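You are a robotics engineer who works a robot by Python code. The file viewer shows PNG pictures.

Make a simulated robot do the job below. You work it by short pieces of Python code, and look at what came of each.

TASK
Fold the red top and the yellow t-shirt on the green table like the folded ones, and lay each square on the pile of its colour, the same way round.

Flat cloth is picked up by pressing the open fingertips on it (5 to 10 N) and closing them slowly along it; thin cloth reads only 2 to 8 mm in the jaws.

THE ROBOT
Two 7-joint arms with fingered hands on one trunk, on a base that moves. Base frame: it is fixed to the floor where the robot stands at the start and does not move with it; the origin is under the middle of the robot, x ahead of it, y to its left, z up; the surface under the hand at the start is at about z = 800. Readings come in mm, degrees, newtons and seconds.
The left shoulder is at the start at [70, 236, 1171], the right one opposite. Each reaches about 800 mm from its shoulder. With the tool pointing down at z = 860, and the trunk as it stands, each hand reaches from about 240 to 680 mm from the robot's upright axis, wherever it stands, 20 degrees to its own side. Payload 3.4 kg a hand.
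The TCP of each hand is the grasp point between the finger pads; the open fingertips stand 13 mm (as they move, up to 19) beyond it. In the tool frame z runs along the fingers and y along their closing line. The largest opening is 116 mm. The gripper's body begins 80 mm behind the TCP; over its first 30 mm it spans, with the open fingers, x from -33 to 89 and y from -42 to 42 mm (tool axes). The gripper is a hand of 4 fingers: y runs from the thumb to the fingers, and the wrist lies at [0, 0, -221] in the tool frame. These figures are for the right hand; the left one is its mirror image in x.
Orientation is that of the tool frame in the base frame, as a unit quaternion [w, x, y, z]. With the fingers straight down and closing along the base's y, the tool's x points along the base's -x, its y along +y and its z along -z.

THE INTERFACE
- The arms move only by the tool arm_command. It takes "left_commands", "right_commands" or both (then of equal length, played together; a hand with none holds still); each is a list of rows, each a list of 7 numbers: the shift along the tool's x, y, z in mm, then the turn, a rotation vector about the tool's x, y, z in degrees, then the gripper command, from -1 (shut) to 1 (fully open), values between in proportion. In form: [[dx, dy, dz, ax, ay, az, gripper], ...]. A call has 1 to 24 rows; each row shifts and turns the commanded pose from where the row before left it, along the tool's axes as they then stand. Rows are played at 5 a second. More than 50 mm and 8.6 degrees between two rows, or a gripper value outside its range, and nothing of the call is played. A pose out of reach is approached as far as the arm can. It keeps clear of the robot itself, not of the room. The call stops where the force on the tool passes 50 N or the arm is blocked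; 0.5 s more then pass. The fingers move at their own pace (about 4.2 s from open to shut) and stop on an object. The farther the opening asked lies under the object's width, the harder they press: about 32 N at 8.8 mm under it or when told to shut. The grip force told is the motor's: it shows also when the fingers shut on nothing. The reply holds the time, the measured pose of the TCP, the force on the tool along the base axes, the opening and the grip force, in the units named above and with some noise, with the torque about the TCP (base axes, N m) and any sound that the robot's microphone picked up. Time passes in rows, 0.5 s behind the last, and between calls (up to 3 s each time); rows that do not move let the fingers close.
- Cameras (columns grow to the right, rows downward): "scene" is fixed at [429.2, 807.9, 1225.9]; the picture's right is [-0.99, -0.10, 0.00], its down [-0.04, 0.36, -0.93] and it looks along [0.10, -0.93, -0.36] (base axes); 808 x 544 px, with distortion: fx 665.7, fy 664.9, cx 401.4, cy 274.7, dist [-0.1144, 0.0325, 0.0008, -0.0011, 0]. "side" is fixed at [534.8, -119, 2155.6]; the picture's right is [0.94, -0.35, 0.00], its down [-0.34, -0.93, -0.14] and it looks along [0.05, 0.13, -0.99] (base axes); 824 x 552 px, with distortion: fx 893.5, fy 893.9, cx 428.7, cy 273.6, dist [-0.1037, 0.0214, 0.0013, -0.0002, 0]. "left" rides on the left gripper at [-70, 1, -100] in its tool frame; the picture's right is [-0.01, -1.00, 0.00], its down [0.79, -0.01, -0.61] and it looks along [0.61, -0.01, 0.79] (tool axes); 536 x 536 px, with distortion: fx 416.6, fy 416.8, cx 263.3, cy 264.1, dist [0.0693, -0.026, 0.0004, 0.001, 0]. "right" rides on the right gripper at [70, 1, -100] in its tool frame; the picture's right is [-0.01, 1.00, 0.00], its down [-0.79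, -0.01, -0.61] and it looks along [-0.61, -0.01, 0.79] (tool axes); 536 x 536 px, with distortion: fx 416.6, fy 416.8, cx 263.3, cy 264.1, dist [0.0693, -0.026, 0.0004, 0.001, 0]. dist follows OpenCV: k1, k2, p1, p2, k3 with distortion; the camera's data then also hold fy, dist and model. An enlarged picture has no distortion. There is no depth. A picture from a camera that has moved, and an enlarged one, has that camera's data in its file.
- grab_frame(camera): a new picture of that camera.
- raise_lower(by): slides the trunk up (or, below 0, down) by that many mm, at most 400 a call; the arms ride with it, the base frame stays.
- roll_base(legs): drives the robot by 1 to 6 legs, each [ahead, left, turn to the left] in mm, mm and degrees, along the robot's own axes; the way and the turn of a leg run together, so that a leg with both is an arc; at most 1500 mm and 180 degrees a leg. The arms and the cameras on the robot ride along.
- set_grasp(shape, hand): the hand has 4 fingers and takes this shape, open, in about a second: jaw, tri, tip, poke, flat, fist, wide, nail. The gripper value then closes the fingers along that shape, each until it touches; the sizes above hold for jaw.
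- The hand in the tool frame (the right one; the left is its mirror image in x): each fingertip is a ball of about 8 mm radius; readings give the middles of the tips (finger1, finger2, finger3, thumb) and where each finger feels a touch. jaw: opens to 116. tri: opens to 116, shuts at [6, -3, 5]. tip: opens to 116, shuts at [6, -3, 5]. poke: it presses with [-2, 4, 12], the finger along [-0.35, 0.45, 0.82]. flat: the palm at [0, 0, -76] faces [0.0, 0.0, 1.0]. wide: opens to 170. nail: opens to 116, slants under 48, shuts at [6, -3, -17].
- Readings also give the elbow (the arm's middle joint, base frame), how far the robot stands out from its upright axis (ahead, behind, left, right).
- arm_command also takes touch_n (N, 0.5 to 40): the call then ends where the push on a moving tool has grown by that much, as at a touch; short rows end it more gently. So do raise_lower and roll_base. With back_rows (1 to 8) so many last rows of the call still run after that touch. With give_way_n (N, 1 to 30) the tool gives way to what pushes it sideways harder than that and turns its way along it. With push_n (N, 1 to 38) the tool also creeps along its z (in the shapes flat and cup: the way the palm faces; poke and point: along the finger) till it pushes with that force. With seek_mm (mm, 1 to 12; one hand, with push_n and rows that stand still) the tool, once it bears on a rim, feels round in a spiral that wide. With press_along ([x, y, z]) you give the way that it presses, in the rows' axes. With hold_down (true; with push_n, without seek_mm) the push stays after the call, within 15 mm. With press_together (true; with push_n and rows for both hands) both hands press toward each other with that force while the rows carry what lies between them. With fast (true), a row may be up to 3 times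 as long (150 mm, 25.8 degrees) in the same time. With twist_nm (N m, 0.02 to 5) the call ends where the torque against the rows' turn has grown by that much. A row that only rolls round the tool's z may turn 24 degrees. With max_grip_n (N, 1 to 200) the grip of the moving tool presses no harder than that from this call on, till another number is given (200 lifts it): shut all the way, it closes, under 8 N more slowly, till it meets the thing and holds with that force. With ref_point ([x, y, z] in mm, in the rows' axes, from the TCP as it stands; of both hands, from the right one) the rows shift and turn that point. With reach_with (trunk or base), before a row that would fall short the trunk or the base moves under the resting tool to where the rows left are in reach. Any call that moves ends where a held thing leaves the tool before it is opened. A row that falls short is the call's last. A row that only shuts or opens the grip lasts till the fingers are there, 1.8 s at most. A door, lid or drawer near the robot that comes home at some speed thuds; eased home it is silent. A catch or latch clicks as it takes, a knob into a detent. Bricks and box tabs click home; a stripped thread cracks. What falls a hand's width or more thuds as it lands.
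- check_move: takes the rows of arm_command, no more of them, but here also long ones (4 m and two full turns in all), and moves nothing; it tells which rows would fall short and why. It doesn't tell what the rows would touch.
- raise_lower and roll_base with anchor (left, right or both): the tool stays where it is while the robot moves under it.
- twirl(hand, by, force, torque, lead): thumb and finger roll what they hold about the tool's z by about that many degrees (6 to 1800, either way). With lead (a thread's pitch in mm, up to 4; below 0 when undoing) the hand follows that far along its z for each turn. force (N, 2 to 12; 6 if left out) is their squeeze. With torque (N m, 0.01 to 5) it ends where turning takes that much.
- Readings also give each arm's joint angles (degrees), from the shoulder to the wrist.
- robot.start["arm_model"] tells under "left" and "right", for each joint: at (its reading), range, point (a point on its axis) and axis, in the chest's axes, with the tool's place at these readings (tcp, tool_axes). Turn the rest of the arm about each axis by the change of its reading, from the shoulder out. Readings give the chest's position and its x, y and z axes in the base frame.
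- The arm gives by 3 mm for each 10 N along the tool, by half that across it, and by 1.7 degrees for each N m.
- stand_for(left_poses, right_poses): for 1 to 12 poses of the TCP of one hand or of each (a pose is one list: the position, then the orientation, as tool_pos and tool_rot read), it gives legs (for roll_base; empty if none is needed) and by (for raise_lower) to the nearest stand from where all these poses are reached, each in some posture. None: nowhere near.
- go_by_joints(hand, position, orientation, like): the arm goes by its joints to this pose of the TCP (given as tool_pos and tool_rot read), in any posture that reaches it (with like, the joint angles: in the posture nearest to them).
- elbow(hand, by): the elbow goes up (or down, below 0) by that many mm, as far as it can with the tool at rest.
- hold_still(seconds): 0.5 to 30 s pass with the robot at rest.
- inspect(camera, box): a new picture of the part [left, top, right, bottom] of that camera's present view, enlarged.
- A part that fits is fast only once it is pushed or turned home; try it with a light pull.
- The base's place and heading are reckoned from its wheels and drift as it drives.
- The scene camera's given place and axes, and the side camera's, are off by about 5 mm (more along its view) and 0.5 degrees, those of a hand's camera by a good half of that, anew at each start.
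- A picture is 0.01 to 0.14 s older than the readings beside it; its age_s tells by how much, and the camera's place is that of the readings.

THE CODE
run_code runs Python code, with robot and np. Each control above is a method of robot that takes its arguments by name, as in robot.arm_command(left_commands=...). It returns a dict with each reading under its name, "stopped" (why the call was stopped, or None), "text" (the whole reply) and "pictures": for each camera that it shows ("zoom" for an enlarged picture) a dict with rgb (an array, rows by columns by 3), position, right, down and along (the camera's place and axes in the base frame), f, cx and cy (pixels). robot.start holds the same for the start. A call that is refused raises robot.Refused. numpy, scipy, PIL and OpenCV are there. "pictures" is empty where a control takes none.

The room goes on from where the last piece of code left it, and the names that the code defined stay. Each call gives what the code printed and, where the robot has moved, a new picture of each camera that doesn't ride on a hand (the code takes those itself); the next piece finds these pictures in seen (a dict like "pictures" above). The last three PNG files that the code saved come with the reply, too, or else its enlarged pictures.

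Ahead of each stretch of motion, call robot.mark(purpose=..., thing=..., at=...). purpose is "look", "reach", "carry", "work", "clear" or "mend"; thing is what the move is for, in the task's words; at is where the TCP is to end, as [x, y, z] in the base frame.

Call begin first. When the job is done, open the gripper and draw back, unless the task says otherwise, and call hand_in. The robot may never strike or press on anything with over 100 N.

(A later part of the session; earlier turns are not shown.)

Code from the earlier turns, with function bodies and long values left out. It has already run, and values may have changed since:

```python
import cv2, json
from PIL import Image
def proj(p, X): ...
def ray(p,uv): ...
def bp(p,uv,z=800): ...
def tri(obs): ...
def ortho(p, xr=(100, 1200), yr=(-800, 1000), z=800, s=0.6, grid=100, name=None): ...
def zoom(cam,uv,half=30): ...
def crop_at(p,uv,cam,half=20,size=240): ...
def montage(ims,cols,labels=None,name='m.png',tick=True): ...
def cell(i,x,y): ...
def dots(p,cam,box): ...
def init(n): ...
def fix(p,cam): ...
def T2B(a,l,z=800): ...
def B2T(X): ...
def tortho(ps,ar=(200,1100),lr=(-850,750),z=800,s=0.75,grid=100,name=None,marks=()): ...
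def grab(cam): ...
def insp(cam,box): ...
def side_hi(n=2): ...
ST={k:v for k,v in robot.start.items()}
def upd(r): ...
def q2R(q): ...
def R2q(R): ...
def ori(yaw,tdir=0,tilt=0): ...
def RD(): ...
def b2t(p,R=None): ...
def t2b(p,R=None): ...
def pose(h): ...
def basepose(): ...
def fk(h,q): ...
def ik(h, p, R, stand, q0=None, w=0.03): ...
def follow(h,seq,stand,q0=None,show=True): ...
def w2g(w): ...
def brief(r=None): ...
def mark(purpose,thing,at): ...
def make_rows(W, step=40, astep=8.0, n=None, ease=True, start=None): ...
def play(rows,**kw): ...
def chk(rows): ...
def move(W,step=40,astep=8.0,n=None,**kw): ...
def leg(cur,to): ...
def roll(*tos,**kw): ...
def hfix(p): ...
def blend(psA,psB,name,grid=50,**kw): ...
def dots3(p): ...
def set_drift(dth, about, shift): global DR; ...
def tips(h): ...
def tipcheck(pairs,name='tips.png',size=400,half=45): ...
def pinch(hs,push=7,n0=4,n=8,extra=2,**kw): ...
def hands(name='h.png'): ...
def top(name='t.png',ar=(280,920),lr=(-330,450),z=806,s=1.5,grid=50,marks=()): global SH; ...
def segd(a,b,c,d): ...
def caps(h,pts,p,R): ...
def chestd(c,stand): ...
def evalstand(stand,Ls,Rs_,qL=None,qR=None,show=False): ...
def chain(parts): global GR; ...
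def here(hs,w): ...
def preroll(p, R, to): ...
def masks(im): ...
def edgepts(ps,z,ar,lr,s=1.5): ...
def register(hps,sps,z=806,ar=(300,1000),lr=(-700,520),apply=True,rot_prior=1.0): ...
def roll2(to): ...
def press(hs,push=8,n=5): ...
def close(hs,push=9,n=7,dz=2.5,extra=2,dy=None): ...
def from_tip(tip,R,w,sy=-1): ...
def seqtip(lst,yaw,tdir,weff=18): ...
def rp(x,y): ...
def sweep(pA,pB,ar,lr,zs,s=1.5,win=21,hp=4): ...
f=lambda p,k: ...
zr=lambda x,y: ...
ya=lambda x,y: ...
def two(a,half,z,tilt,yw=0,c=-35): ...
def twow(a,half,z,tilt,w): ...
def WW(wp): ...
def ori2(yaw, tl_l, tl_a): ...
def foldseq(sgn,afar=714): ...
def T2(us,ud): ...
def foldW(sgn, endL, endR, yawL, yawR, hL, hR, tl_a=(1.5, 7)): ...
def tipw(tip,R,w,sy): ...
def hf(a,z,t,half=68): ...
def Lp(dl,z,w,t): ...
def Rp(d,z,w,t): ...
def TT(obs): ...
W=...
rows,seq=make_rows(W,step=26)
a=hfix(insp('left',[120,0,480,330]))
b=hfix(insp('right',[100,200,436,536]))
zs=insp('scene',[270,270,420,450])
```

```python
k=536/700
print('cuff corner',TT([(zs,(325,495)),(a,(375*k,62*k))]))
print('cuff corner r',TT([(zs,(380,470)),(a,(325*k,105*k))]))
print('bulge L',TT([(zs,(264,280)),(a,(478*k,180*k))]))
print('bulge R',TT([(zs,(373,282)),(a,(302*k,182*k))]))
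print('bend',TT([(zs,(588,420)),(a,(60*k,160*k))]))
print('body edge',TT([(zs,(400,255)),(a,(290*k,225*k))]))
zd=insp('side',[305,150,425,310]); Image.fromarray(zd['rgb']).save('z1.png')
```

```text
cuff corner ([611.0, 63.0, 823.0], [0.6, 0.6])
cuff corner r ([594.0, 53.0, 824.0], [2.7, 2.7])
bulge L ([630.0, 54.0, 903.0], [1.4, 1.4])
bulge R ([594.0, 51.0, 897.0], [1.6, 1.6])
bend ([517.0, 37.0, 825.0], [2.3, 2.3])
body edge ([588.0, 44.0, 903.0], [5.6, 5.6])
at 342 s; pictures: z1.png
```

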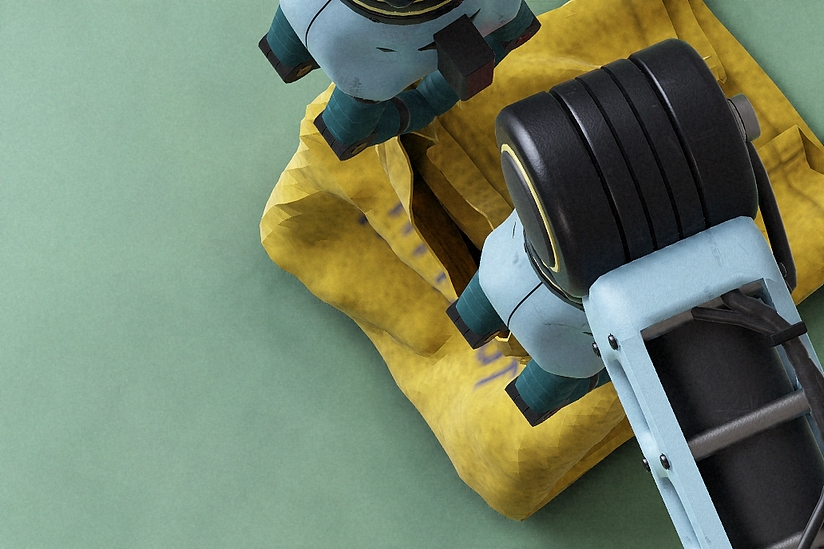

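```python
mark('mend','yellow t-shirt',(587,-150,975))
def hp(a,dl,z,t,dzr=-3,yl=179,yr=180): return ((a,29+dl,z),ori(yl,0,t),None),((a-1,-95.7+dl,z+dzr),ori(yr,0,t),None)
W=WW([hp(595,-10,994,-5),hp(589,-40,997,-5,-6),hp(587,-56,990,-5,-8)])
rows,seq=make_rows(W,step=13); print(evalstand((*basepose(),1176),seq['left'],seq['right']))
r=play(rows); brief()
for h in ('left','right'): print(ST[h+'_fingertips'])
HL,HR=hands('h.png')
zs=insp('scene',[160,230,560,480]); Image.fromarray(zs['rgb']).save('z1.png')
top('t.png',(400,820),(-220,180),803,1.9,50)
```

```text
(np.float64(0.0), 25, 149, 100, 115)
left [585.2 -26.9 991.3] yaw 179 z [-0.09  0.   -1.  ] w 15.6 gf 31.6 F [ 0.3 -0.4  0. ] q [ 87.  19. -81. 101.  94. -99. -99.]
right [ 585.3 -152.1  982.8] yaw -180 z [-0.08 -0.   -1.  ] w 16.9 gf 31.9 F [0.1 0.7 0.4] q [  83.   42.  -77.  116.   93. -101. -106.]
t 344.3 base [194.8 -34.9   0.7] chest z 1176.6 stopped: None
[[-19.5, 3.8, -0.4], [19.3, 7.1, 0.6], [19.7, -3.9, 0.3], [-18.0, -10.7, 0.7]]
[[18.5, 7.1, 0.5], [-19.2, 6.5, 0.9], [-19.5, -7.1, 0.6], [17.2, -10.5, 1.0]]
at 345 s; pictures: scene, side, h.png, z1.png, t.png
```

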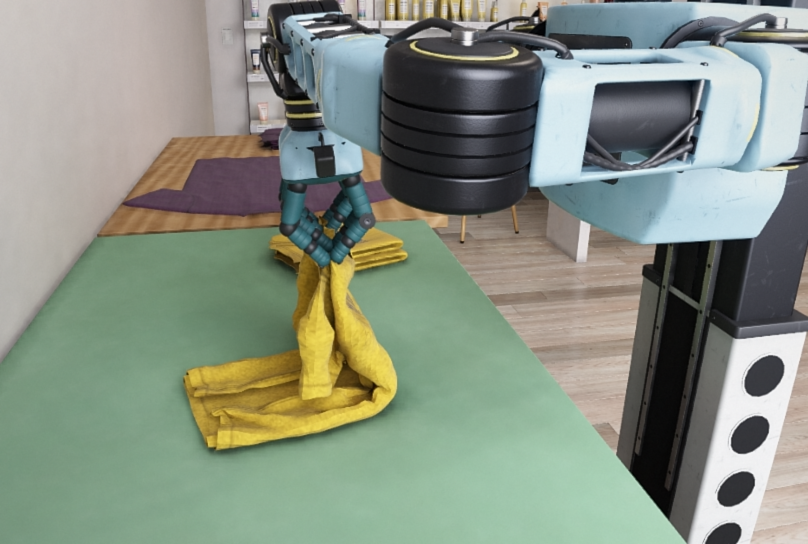

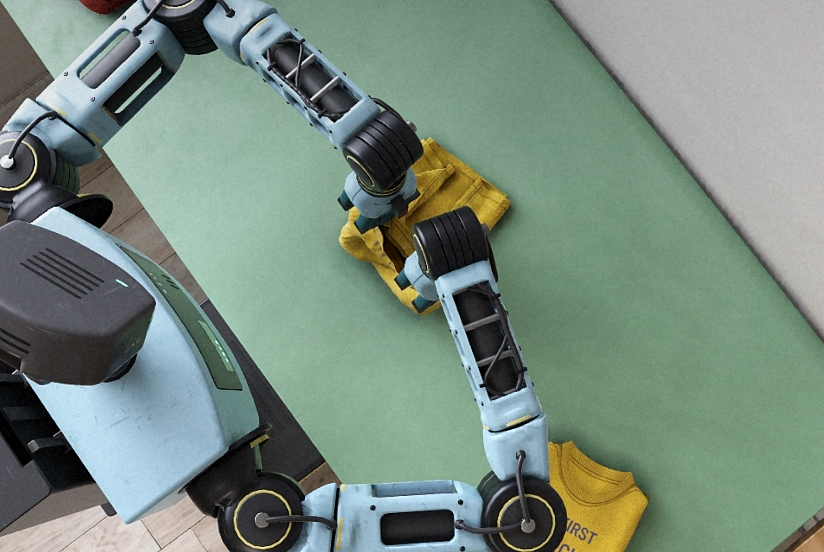

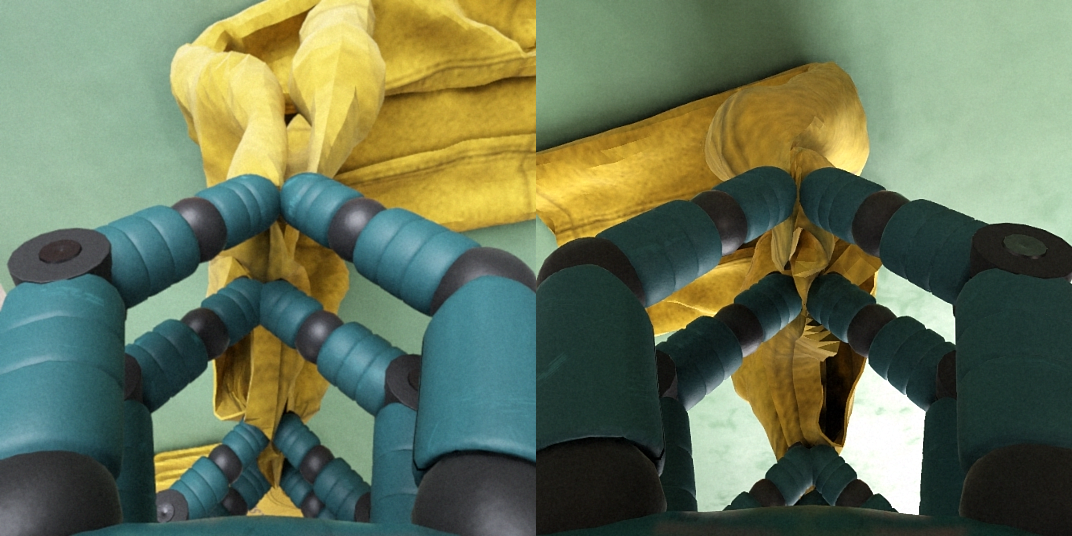

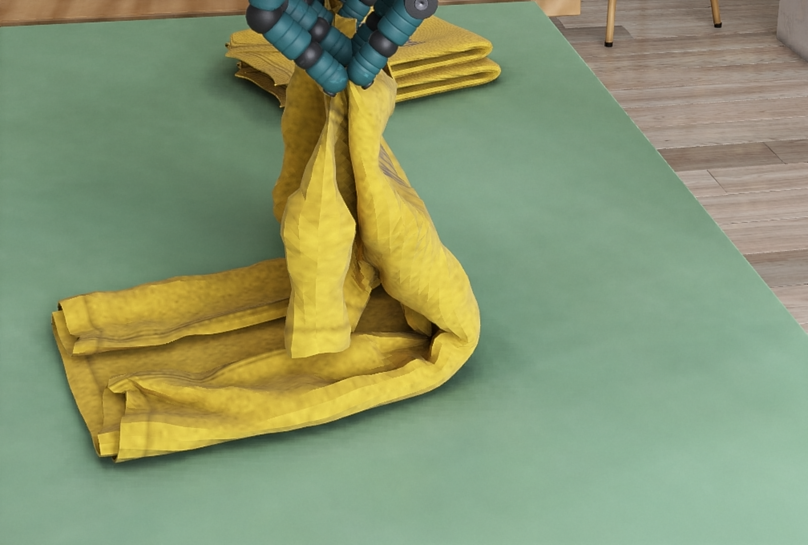

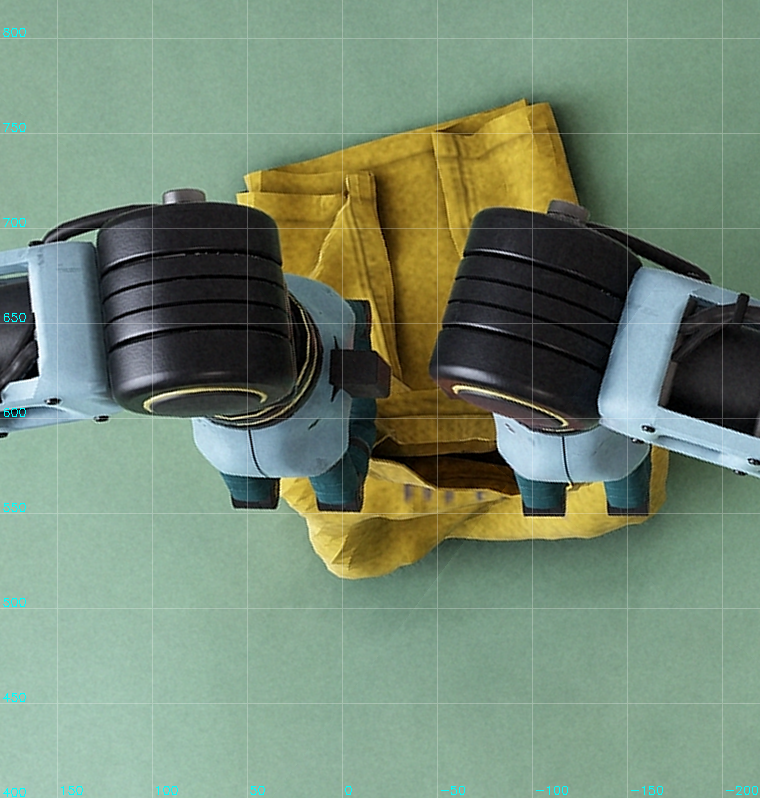

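```python
O=np.array([746.,-26]); AN=15.5
def ax(s,t,an=None):
    an=np.radians(AN if an is None else an); return O+s*np.array([np.cos(an),np.sin(an)])+t*np.array([-np.sin(an),np.cos(an)])
def hq(s,t,z,rot,tl,dzr=0,dsr=0,toe=0,half=62.5,w=None):
    c=ax(s,t); v=np.array([-np.sin(np.radians(rot)),np.cos(np.radians(rot))]); u=np.array([v[1],-v[0]])
    return (np.r_[c+half*v,z],ori(180+rot+toe,rot,tl),w),(np.r_[c-half*v+dsr*u,z+dzr],ori(180+rot-toe,rot,tl),w)
wp=[hq(-166,-20,975,8,-6,-5,-1),hq(-125,-15,962,14,-9,-3,-2,1),hq(-80,-7,936,AN,-12,-2,-3,2),hq(-42,-2,894,AN,-15,-1,-4,3),hq(-24,0,856,AN,-17,0,-5,3)]
W=WW(wp); rows,seq=make_rows(W,step=22); print(evalstand((*basepose(),1176),seq['left'],seq['right'])); chk(rows); print(wp[-1][0][0],wp[-1][1][0])
```

```text
(np.float64(0.0), 24, 118, 27, 114)
11 rows; every row is in reach
left fingertips at the last pose, as now bent (base frame): [[644.0, 258.0, 858.0], [664.0, 226.0, 857.0], [672.0, 231.0, 855.0], [655.0, 266.0, 852.0]]
right fingertips at the last pose, as now bent (base frame): [[726.0, 119.0, 858.0], [706.0, 151.0, 857.0], [718.0, 158.0, 852.0], [739.0, 128.0, 852.0]]
[706.17047062  27.8131823  856.        ] [734.75711536 -93.97681623 856.        ]
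at 345 s; pictures: scene, side
```

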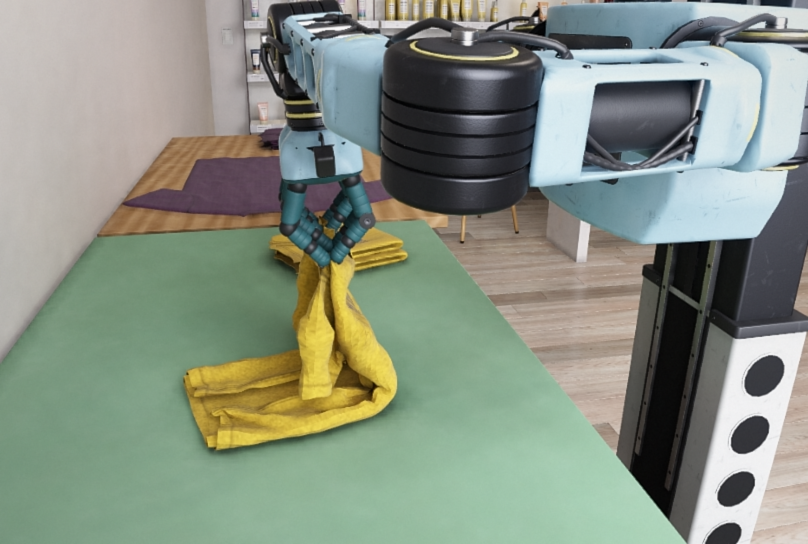

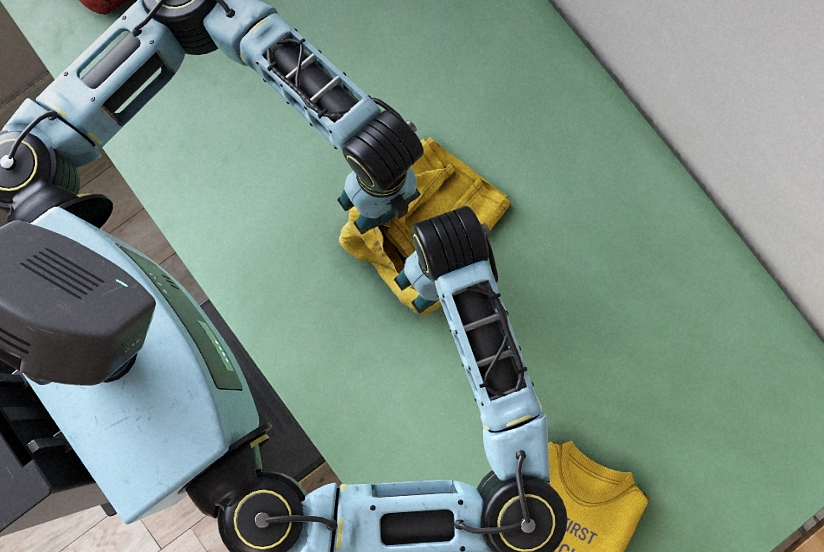

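```python
mark('work','yellow t-shirt',wp[-1][1][0])
r=move(WW(wp[:3]),step=22); brief()
for h in ('left','right'): print(ST[h+'_fingertips'])
HL,HR=hands('h.png')
zs=insp('scene',[160,230,560,480]); Image.fromarray(zs['rgb']).save('z1.png')
top('t.png',(400,820),(-220,180),803,1.9,50)
```

```text
left [653.7   6.1 936. ] yaw -162 z [-0.2  -0.06 -0.98] w 15.6 gf 31.9 F [-0.7 -1.7 -0.3] q [  82.   20.  -83.   83.   94.  -95. -100.]
right [ 684.  -114.5  933.9] yaw -167 z [-0.2  -0.06 -0.98] w 16.9 gf 32.0 F [0.  0.7 0.8] q [  81.   21.  -82.   77.   89. -102. -136.]
t 346.7 base [194.8 -34.9   0.7] chest z 1176.6 stopped: None
[[-19.5, 3.8, -0.4], [19.3, 7.1, 0.6], [19.7, -3.9, 0.3], [-18.0, -10.7, 0.7]]
[[18.5, 7.1, 0.5], [-19.2, 6.5, 0.9], [-19.5, -7.1, 0.6], [18.7, -9.6, 1.4]]
at 347 s; pictures: scene, side, h.png, z1.png, t.png
```

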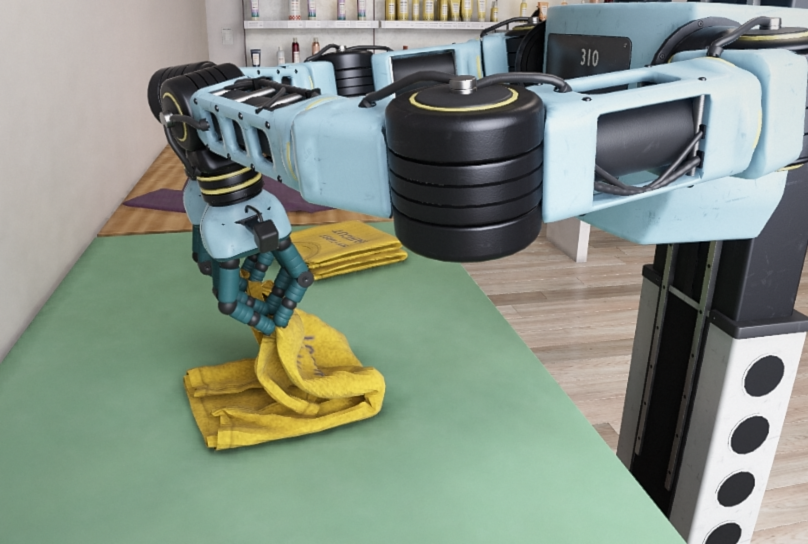

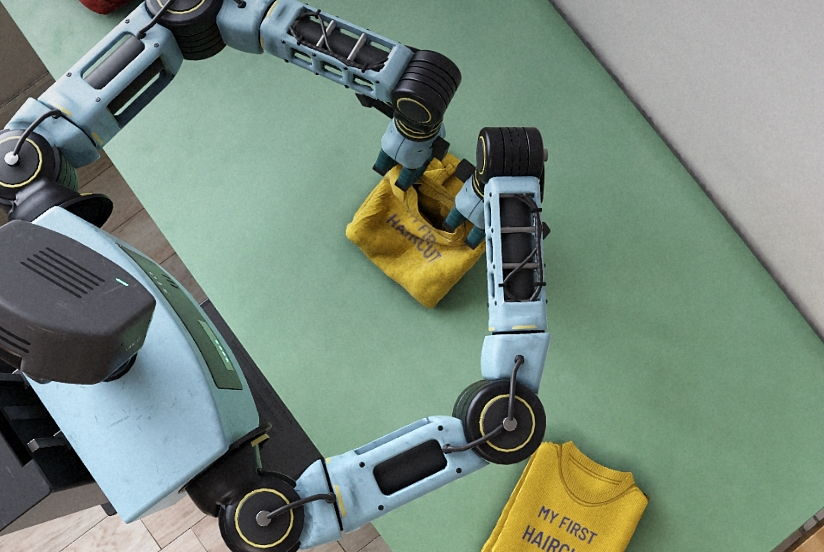

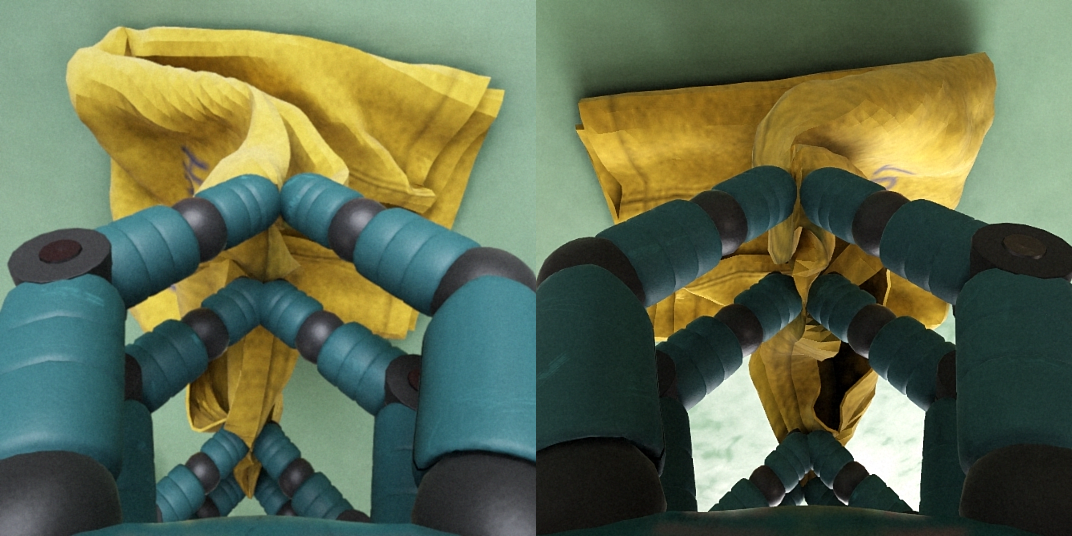

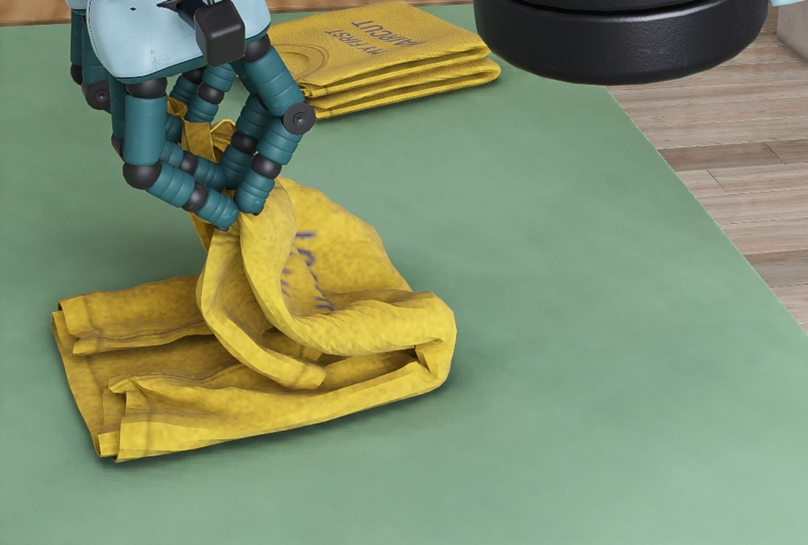

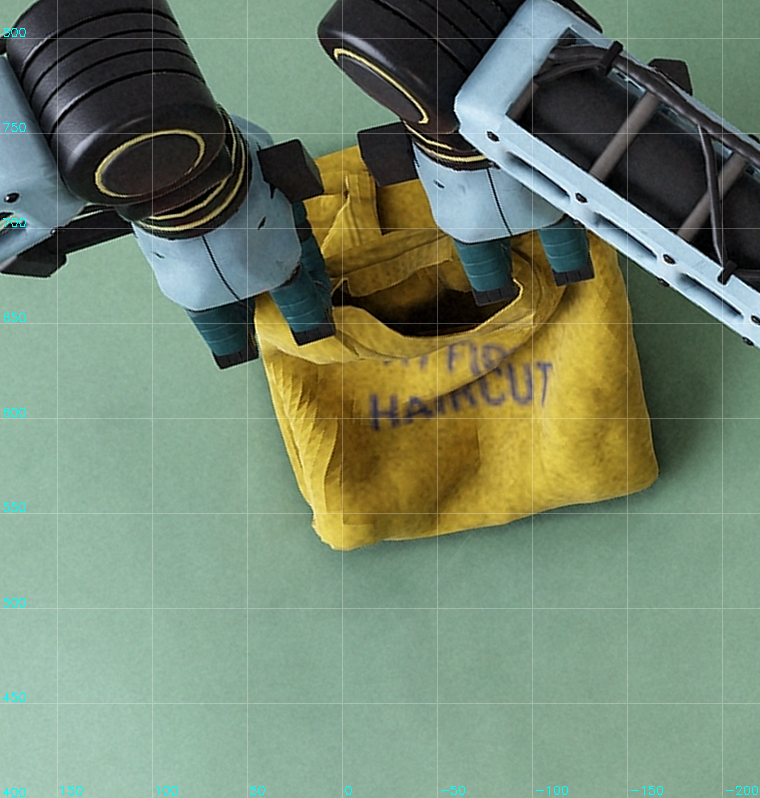

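```python
r=move(WW(wp[3:]),step=18); brief()
for h in ('left','right'): print(ST[h+'_fingertips'])
HL,HR=hands('h.png')
zs=insp('scene',[140,290,440,480]); Image.fromarray(zs['rgb']).save('z1.png')
top('t.png',(480,820),(-220,120),815,2.6,50)
```

```text
left [706.6  28.4 856.3] yaw -162 z [-0.28 -0.07 -0.96] w 15.6 gf 32.4 F [ 0.3 -1.2  0.1] q [  76.   11.  -85.   56.   91.  -92. -119.]
right [734.2 -94.2 856.3] yaw -168 z [-0.29 -0.08 -0.96] w 16.8 gf 31.9 F [-0.   1.3  1. ] q [  77.   -3.  -85.   31.   84.  -98. -158.]
t 349.9 base [194.8 -34.9   0.7] chest z 1176.6 stopped: None
[[-19.5, 3.8, -0.4], [19.3, 7.1, 0.6], [19.7, -3.9, 0.3], [-18.0, -10.7, 0.7]]
[[18.5, 7.1, 0.5], [-19.2, 6.5, 0.9], [-19.5, -7.1, 0.6], [18.7, -9.6, 1.4]]
at 350 s; pictures: scene, side, h.png, z1.png, t.png
```

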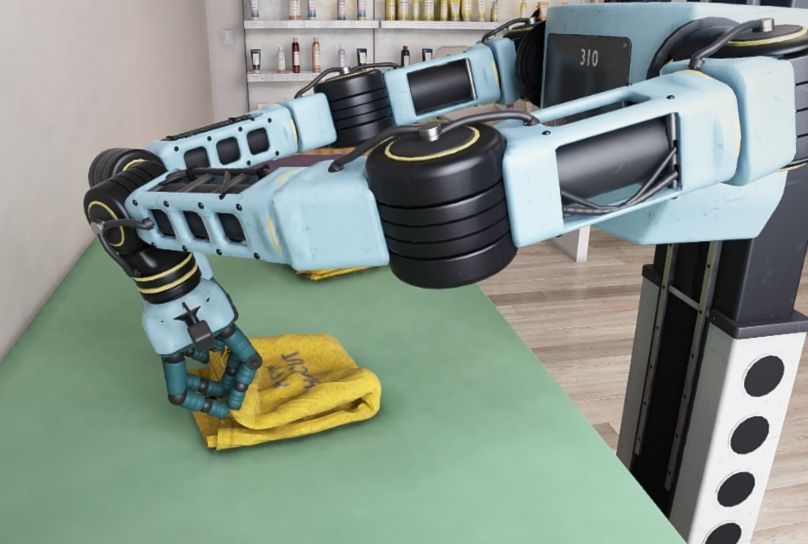

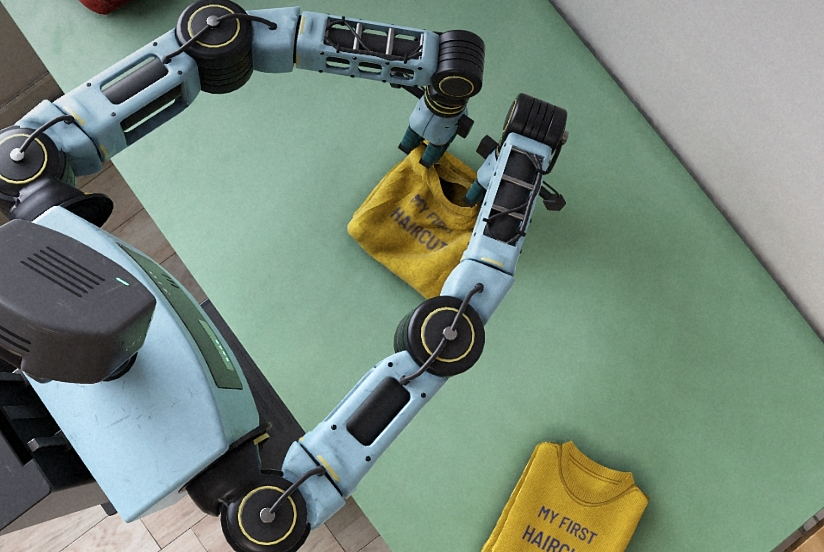

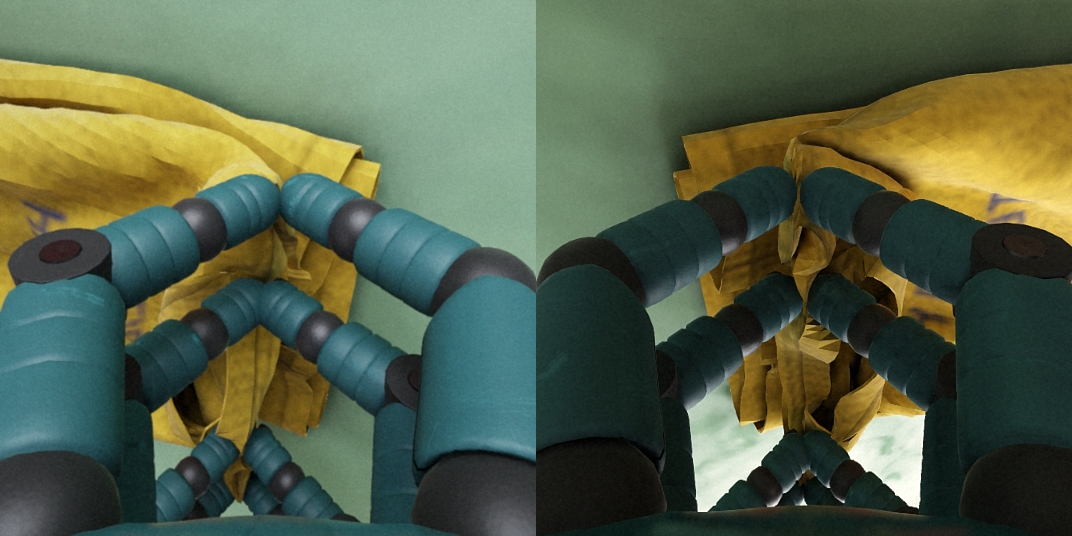

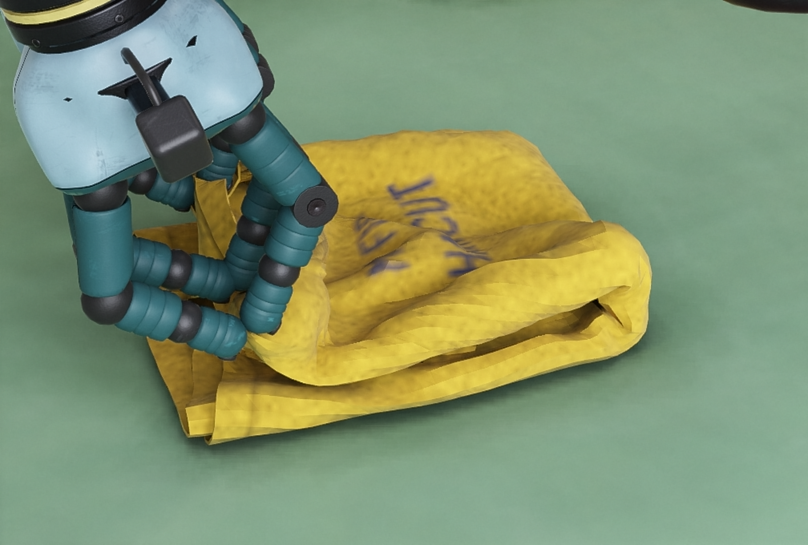

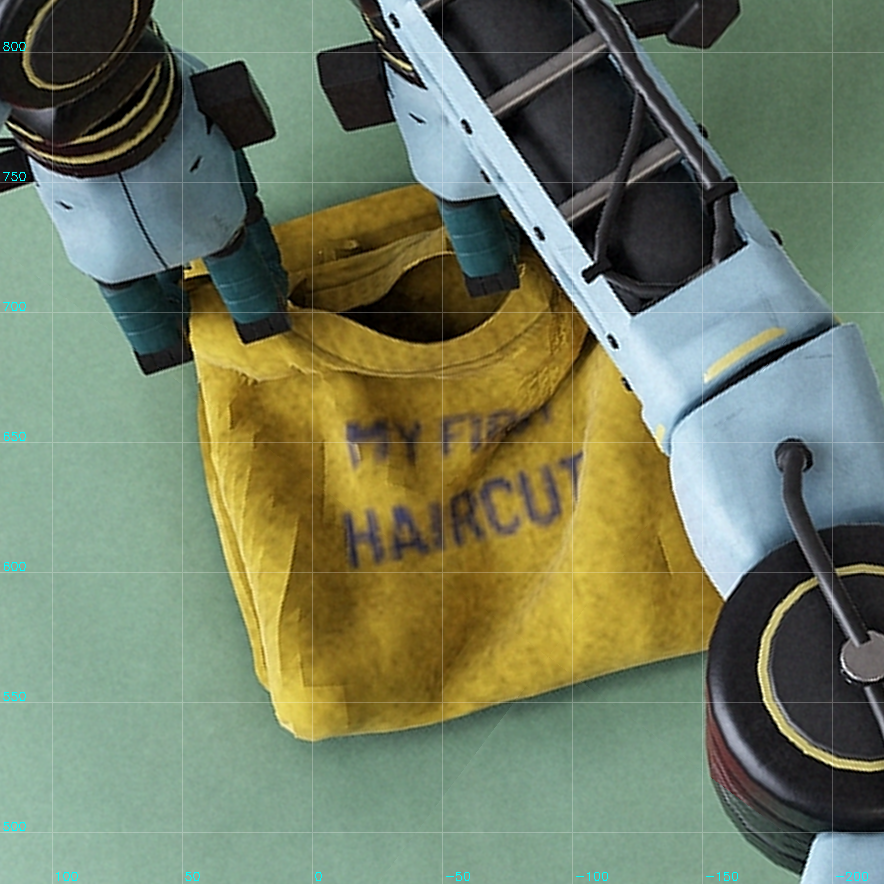

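```python
w1=hq(-7,0,843,AN,-13,0,-7,3,half=64)
rows,seq=make_rows(WW([w1]),step=9); print(evalstand((*basepose(),1176),seq['left'],seq['right']))
r=play(rows); brief()
for h in ('left','right'): print(ST[h+'_fingertips'])
HL,HR=hands('h.png')
zs=insp('scene',[140,290,440,480]); Image.fromarray(zs['rgb']).save('z1.png')
top('t.png',(480,820),(-220,120),815,2.6,50)
```

```text
(np.float64(0.0), 26, 115, 25, 53)
left [722.4  33.4 842.6] yaw -161 z [-0.22 -0.06 -0.97] w 15.6 gf 31.8 F [ 0.1 -1.3 -0.4] q [  75.   11.  -86.   53.   88.  -89. -120.]
right [749.5 -91.7 842.6] yaw -168 z [-0.22 -0.06 -0.97] w 16.8 gf 32.4 F [-0.1  1.1  0.9] q [  76.   -4.  -85.   29.   83.  -93. -159.]
t 351.2 base [194.8 -34.9   0.7] chest z 1176.6 stopped: None
[[-19.5, 3.8, -0.4], [19.3, 7.1, 0.6], [19.7, -3.9, 0.3], [-18.0, -11.0, 1.9]]
[[18.5, 7.1, 0.5], [-19.2, 6.5, 0.9], [-19.5, -7.1, 0.6], [18.7, -9.6, 1.4]]
at 352 s; pictures: scene, side, h.png, z1.png, t.png
```

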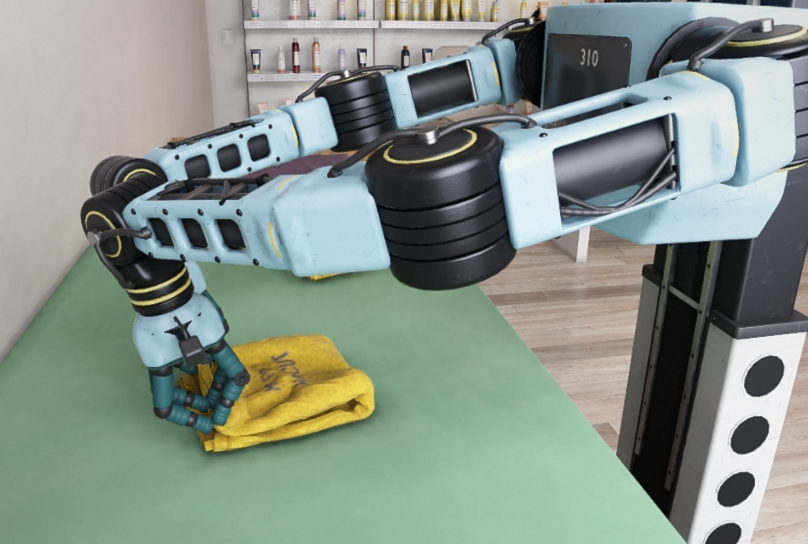

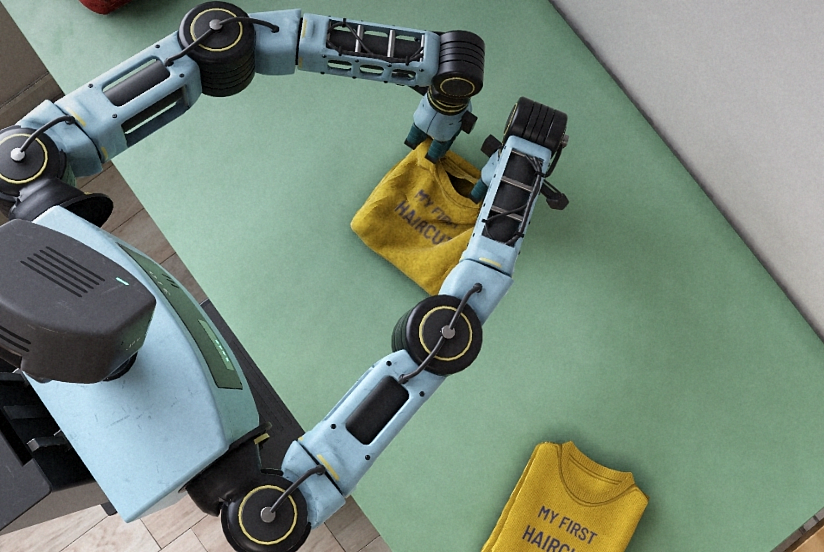

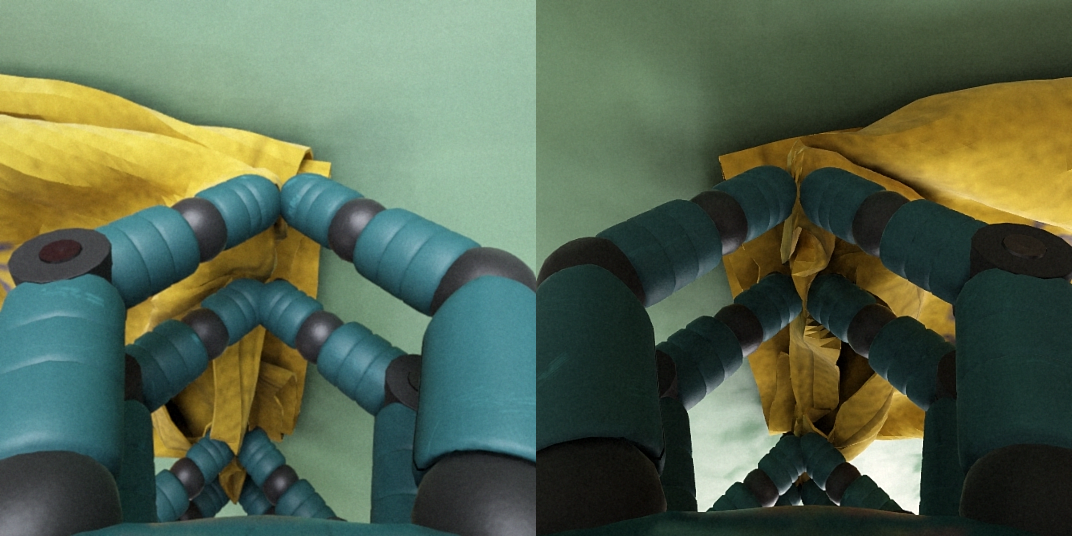

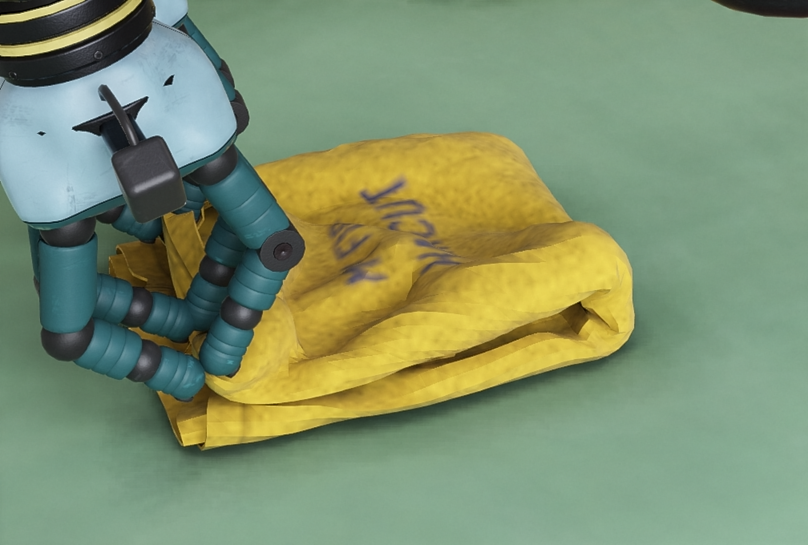

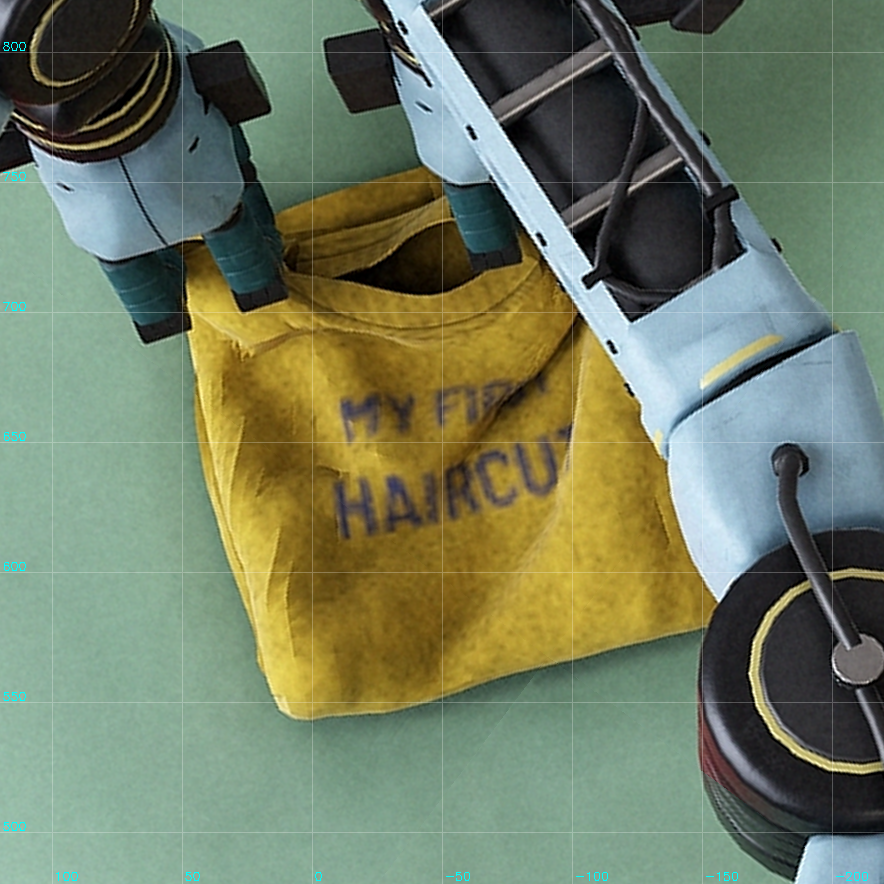

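```python
u=np.array([np.cos(np.radians(AN)),np.sin(np.radians(AN)),0]); v=np.array([-u[1],u[0],0])
tl=tips('left')[:2].mean(0); tr=tips('right')[:2].mean(0); print(tl,tr)
def Lp(d,z,w,t): return tipw(np.r_[(tl+u*d)[:2],z],ori(180+AN+3,AN,t),w,+1)
def Rp(d,z,w,t): return tipw(np.r_[(tr+u*d)[:2],z],ori(180+AN-3,AN,t),w,+1)
C=np.array([655,-50,0.])
pl=C+v*118+[0,0,915]; pr=C-v*118+[0,0,915]
parts=[({'left':[Lp(-2,840,24,-6)],'right':[Rp(-2,841,24,-6)]},dict(n=5,ease=False)),
       ({'left':[Lp(5,835,26,0),Lp(16,833,26,4)],'right':[Rp(8,836,26,0),Rp(26,834,26,4)]},dict(step=9,ease=False)),
       ({'left':[((748,44,872),ori(180+AN+8,AN,4),30),((700,62,915),ori(180+AN+45,AN-90,10),45),(pl,ori(-90+AN,AN-90,22),60)],
         'right':[((782,-88,872),ori(180+AN-8,AN,4),30),((745,-128,915),ori(180+AN-45,AN+90,10),45),(pr,ori(90+AN,AN+90,22),60)]},dict(step=34))]
rows=chain(parts); chk(rows); print(pl,pr)
```

```text
[717.29370647  31.73615271 843.7391136 ] [742.77843462 -92.82727568 843.44389937]
21 rows; every row is in reach
left fingertips at the last pose, as now bent (base frame): [[554.0, 241.0, 918.0], [587.0, 260.0, 917.0], [583.0, 267.0, 914.0], [548.0, 252.0, 910.0]]
right fingertips at the last pose, as now bent (base frame): [[680.0, 52.0, 917.0], [711.0, 74.0, 917.0], [718.0, 62.0, 911.0], [688.0, 40.0, 910.0]]
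[623.46587162  63.70839348 915.        ] [ 686.53412838 -163.70839348  915.        ]
at 352 s; pictures: scene, side
```

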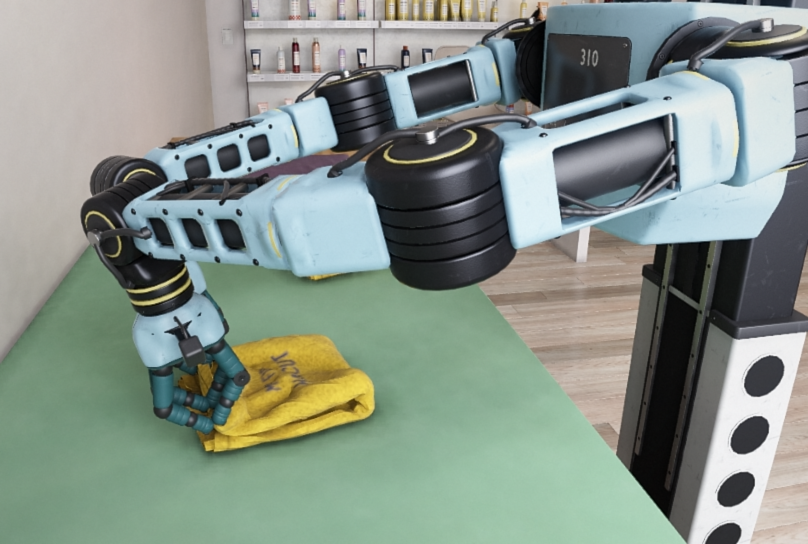

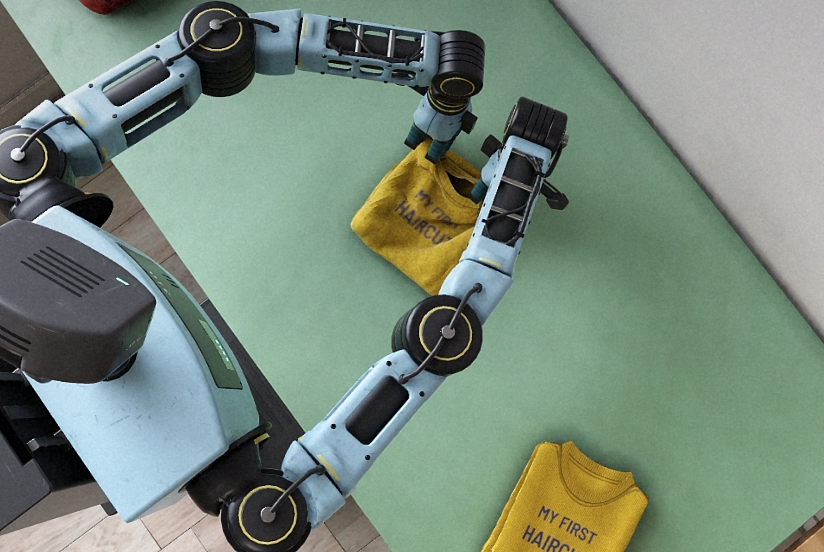

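```python
mark('clear','yellow t-shirt',pr)
r=play(rows); brief()
HL,HR=hands('h.png')
zs=insp('scene',[140,290,440,480]); Image.fromarray(zs['rgb']).save('z1.png')
top('t.png',(480,820),(-220,120),830,2.6,50)
```

```text
left [623.8  64.  915.3] yaw -75 z [ 0.1  -0.37 -0.92] w 59.5 gf 0.0 F [-0.7 -0.1  0.4] q [ 72.  53. -80. 118.  83. -69. -12.]
right [ 686.4 -163.2  915.8] yaw 106 z [-0.1   0.36 -0.93] w 59.7 gf 0.1 F [-1.1 -0.5  1. ] q [ 72.  45. -75.  92.  96. -81. -61.]
t 357.1 base [194.8 -34.9   0.7] chest z 1176.3 stopped: None
at 357 s; pictures: scene, side, h.png, z1.png, t.png
```

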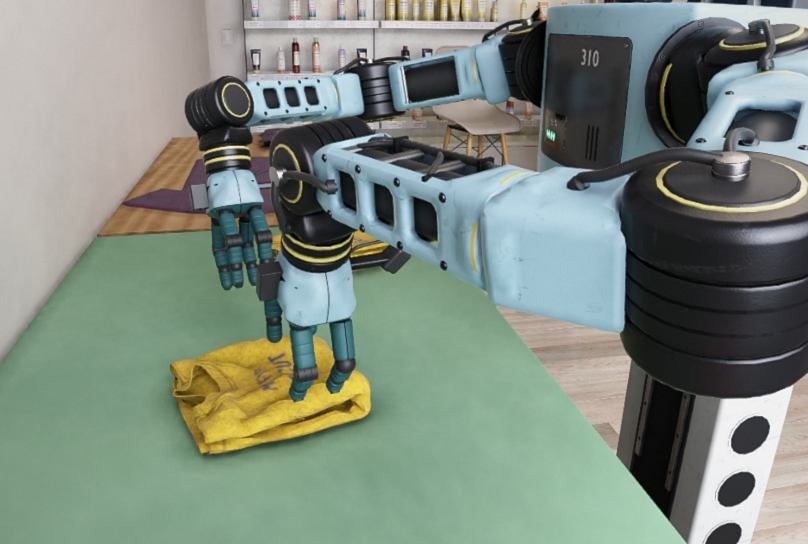

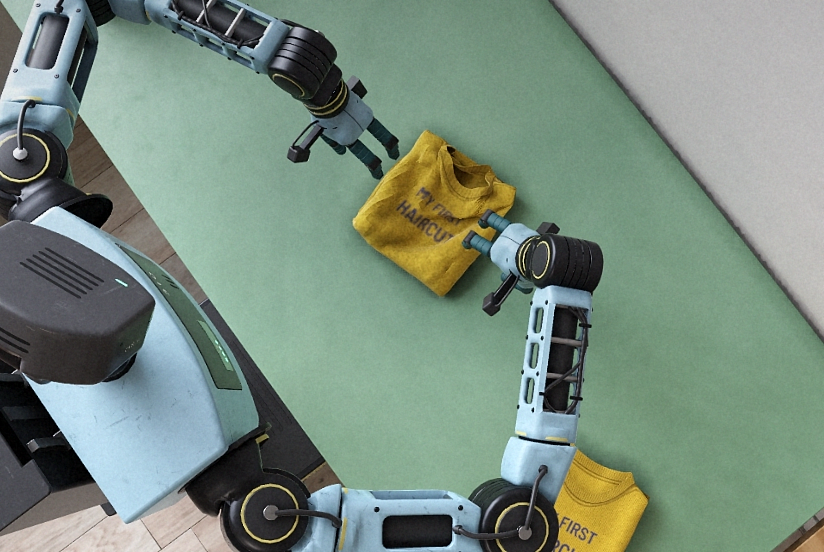

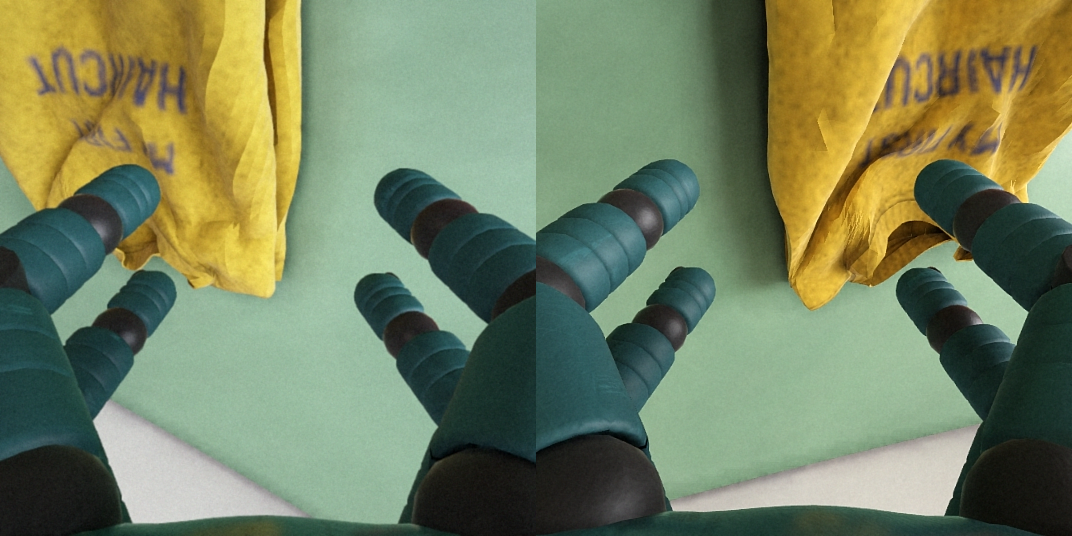

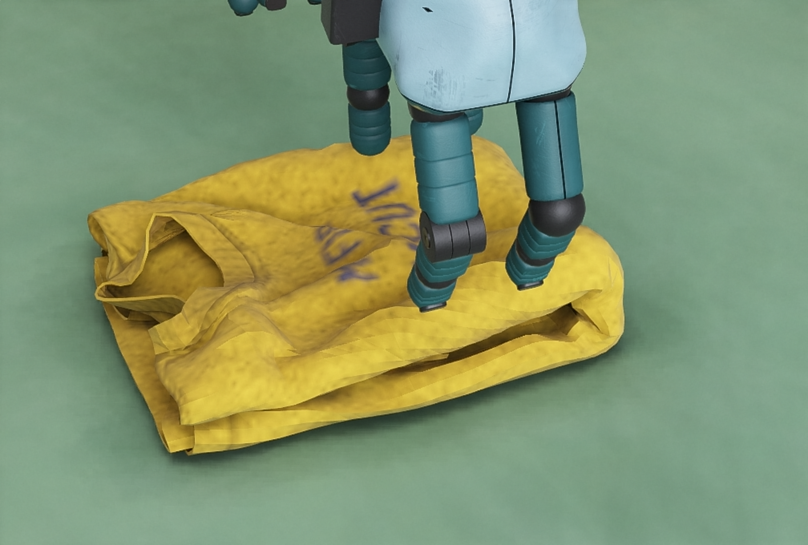

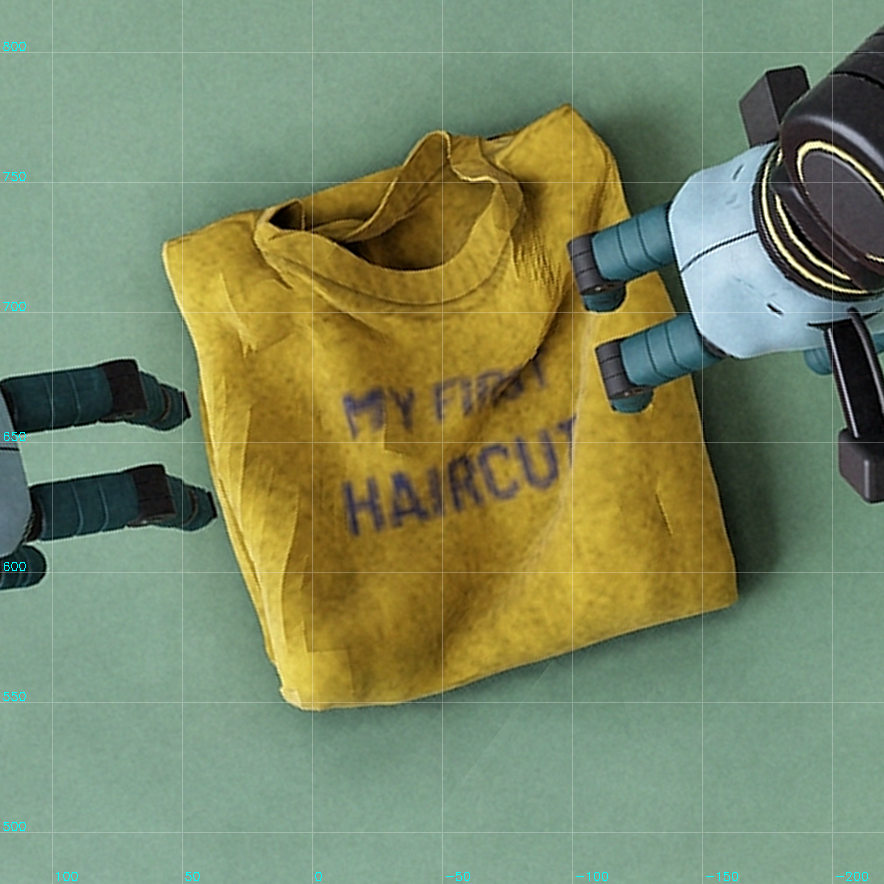

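```python
zd=insp('side',[345,120,530,305]); zs=insp('scene',[160,330,290,460])
b=hfix(insp('right',[220,100,536,330])); a=hfix(insp('left',[60,100,340,330]))
Image.fromarray(cv2.resize(zd['rgb'],None,fx=1.6,fy=1.6,interpolation=cv2.INTER_CUBIC)).save('z1.png')
Image.fromarray(cv2.resize(zs['rgb'],None,fx=1.6,fy=1.6,interpolation=cv2.INTER_CUBIC)).save('z2.png')
ims=[tortho(HL,(540,780),(-60,120),815,3,20),tortho(HR,(560,800),(-230,-50),815,3,20)]
montage(ims,2,['L','R'],'o.png',tick=False)
```

```text
at 357 s; pictures: z1.png, z2.png, o.png
```

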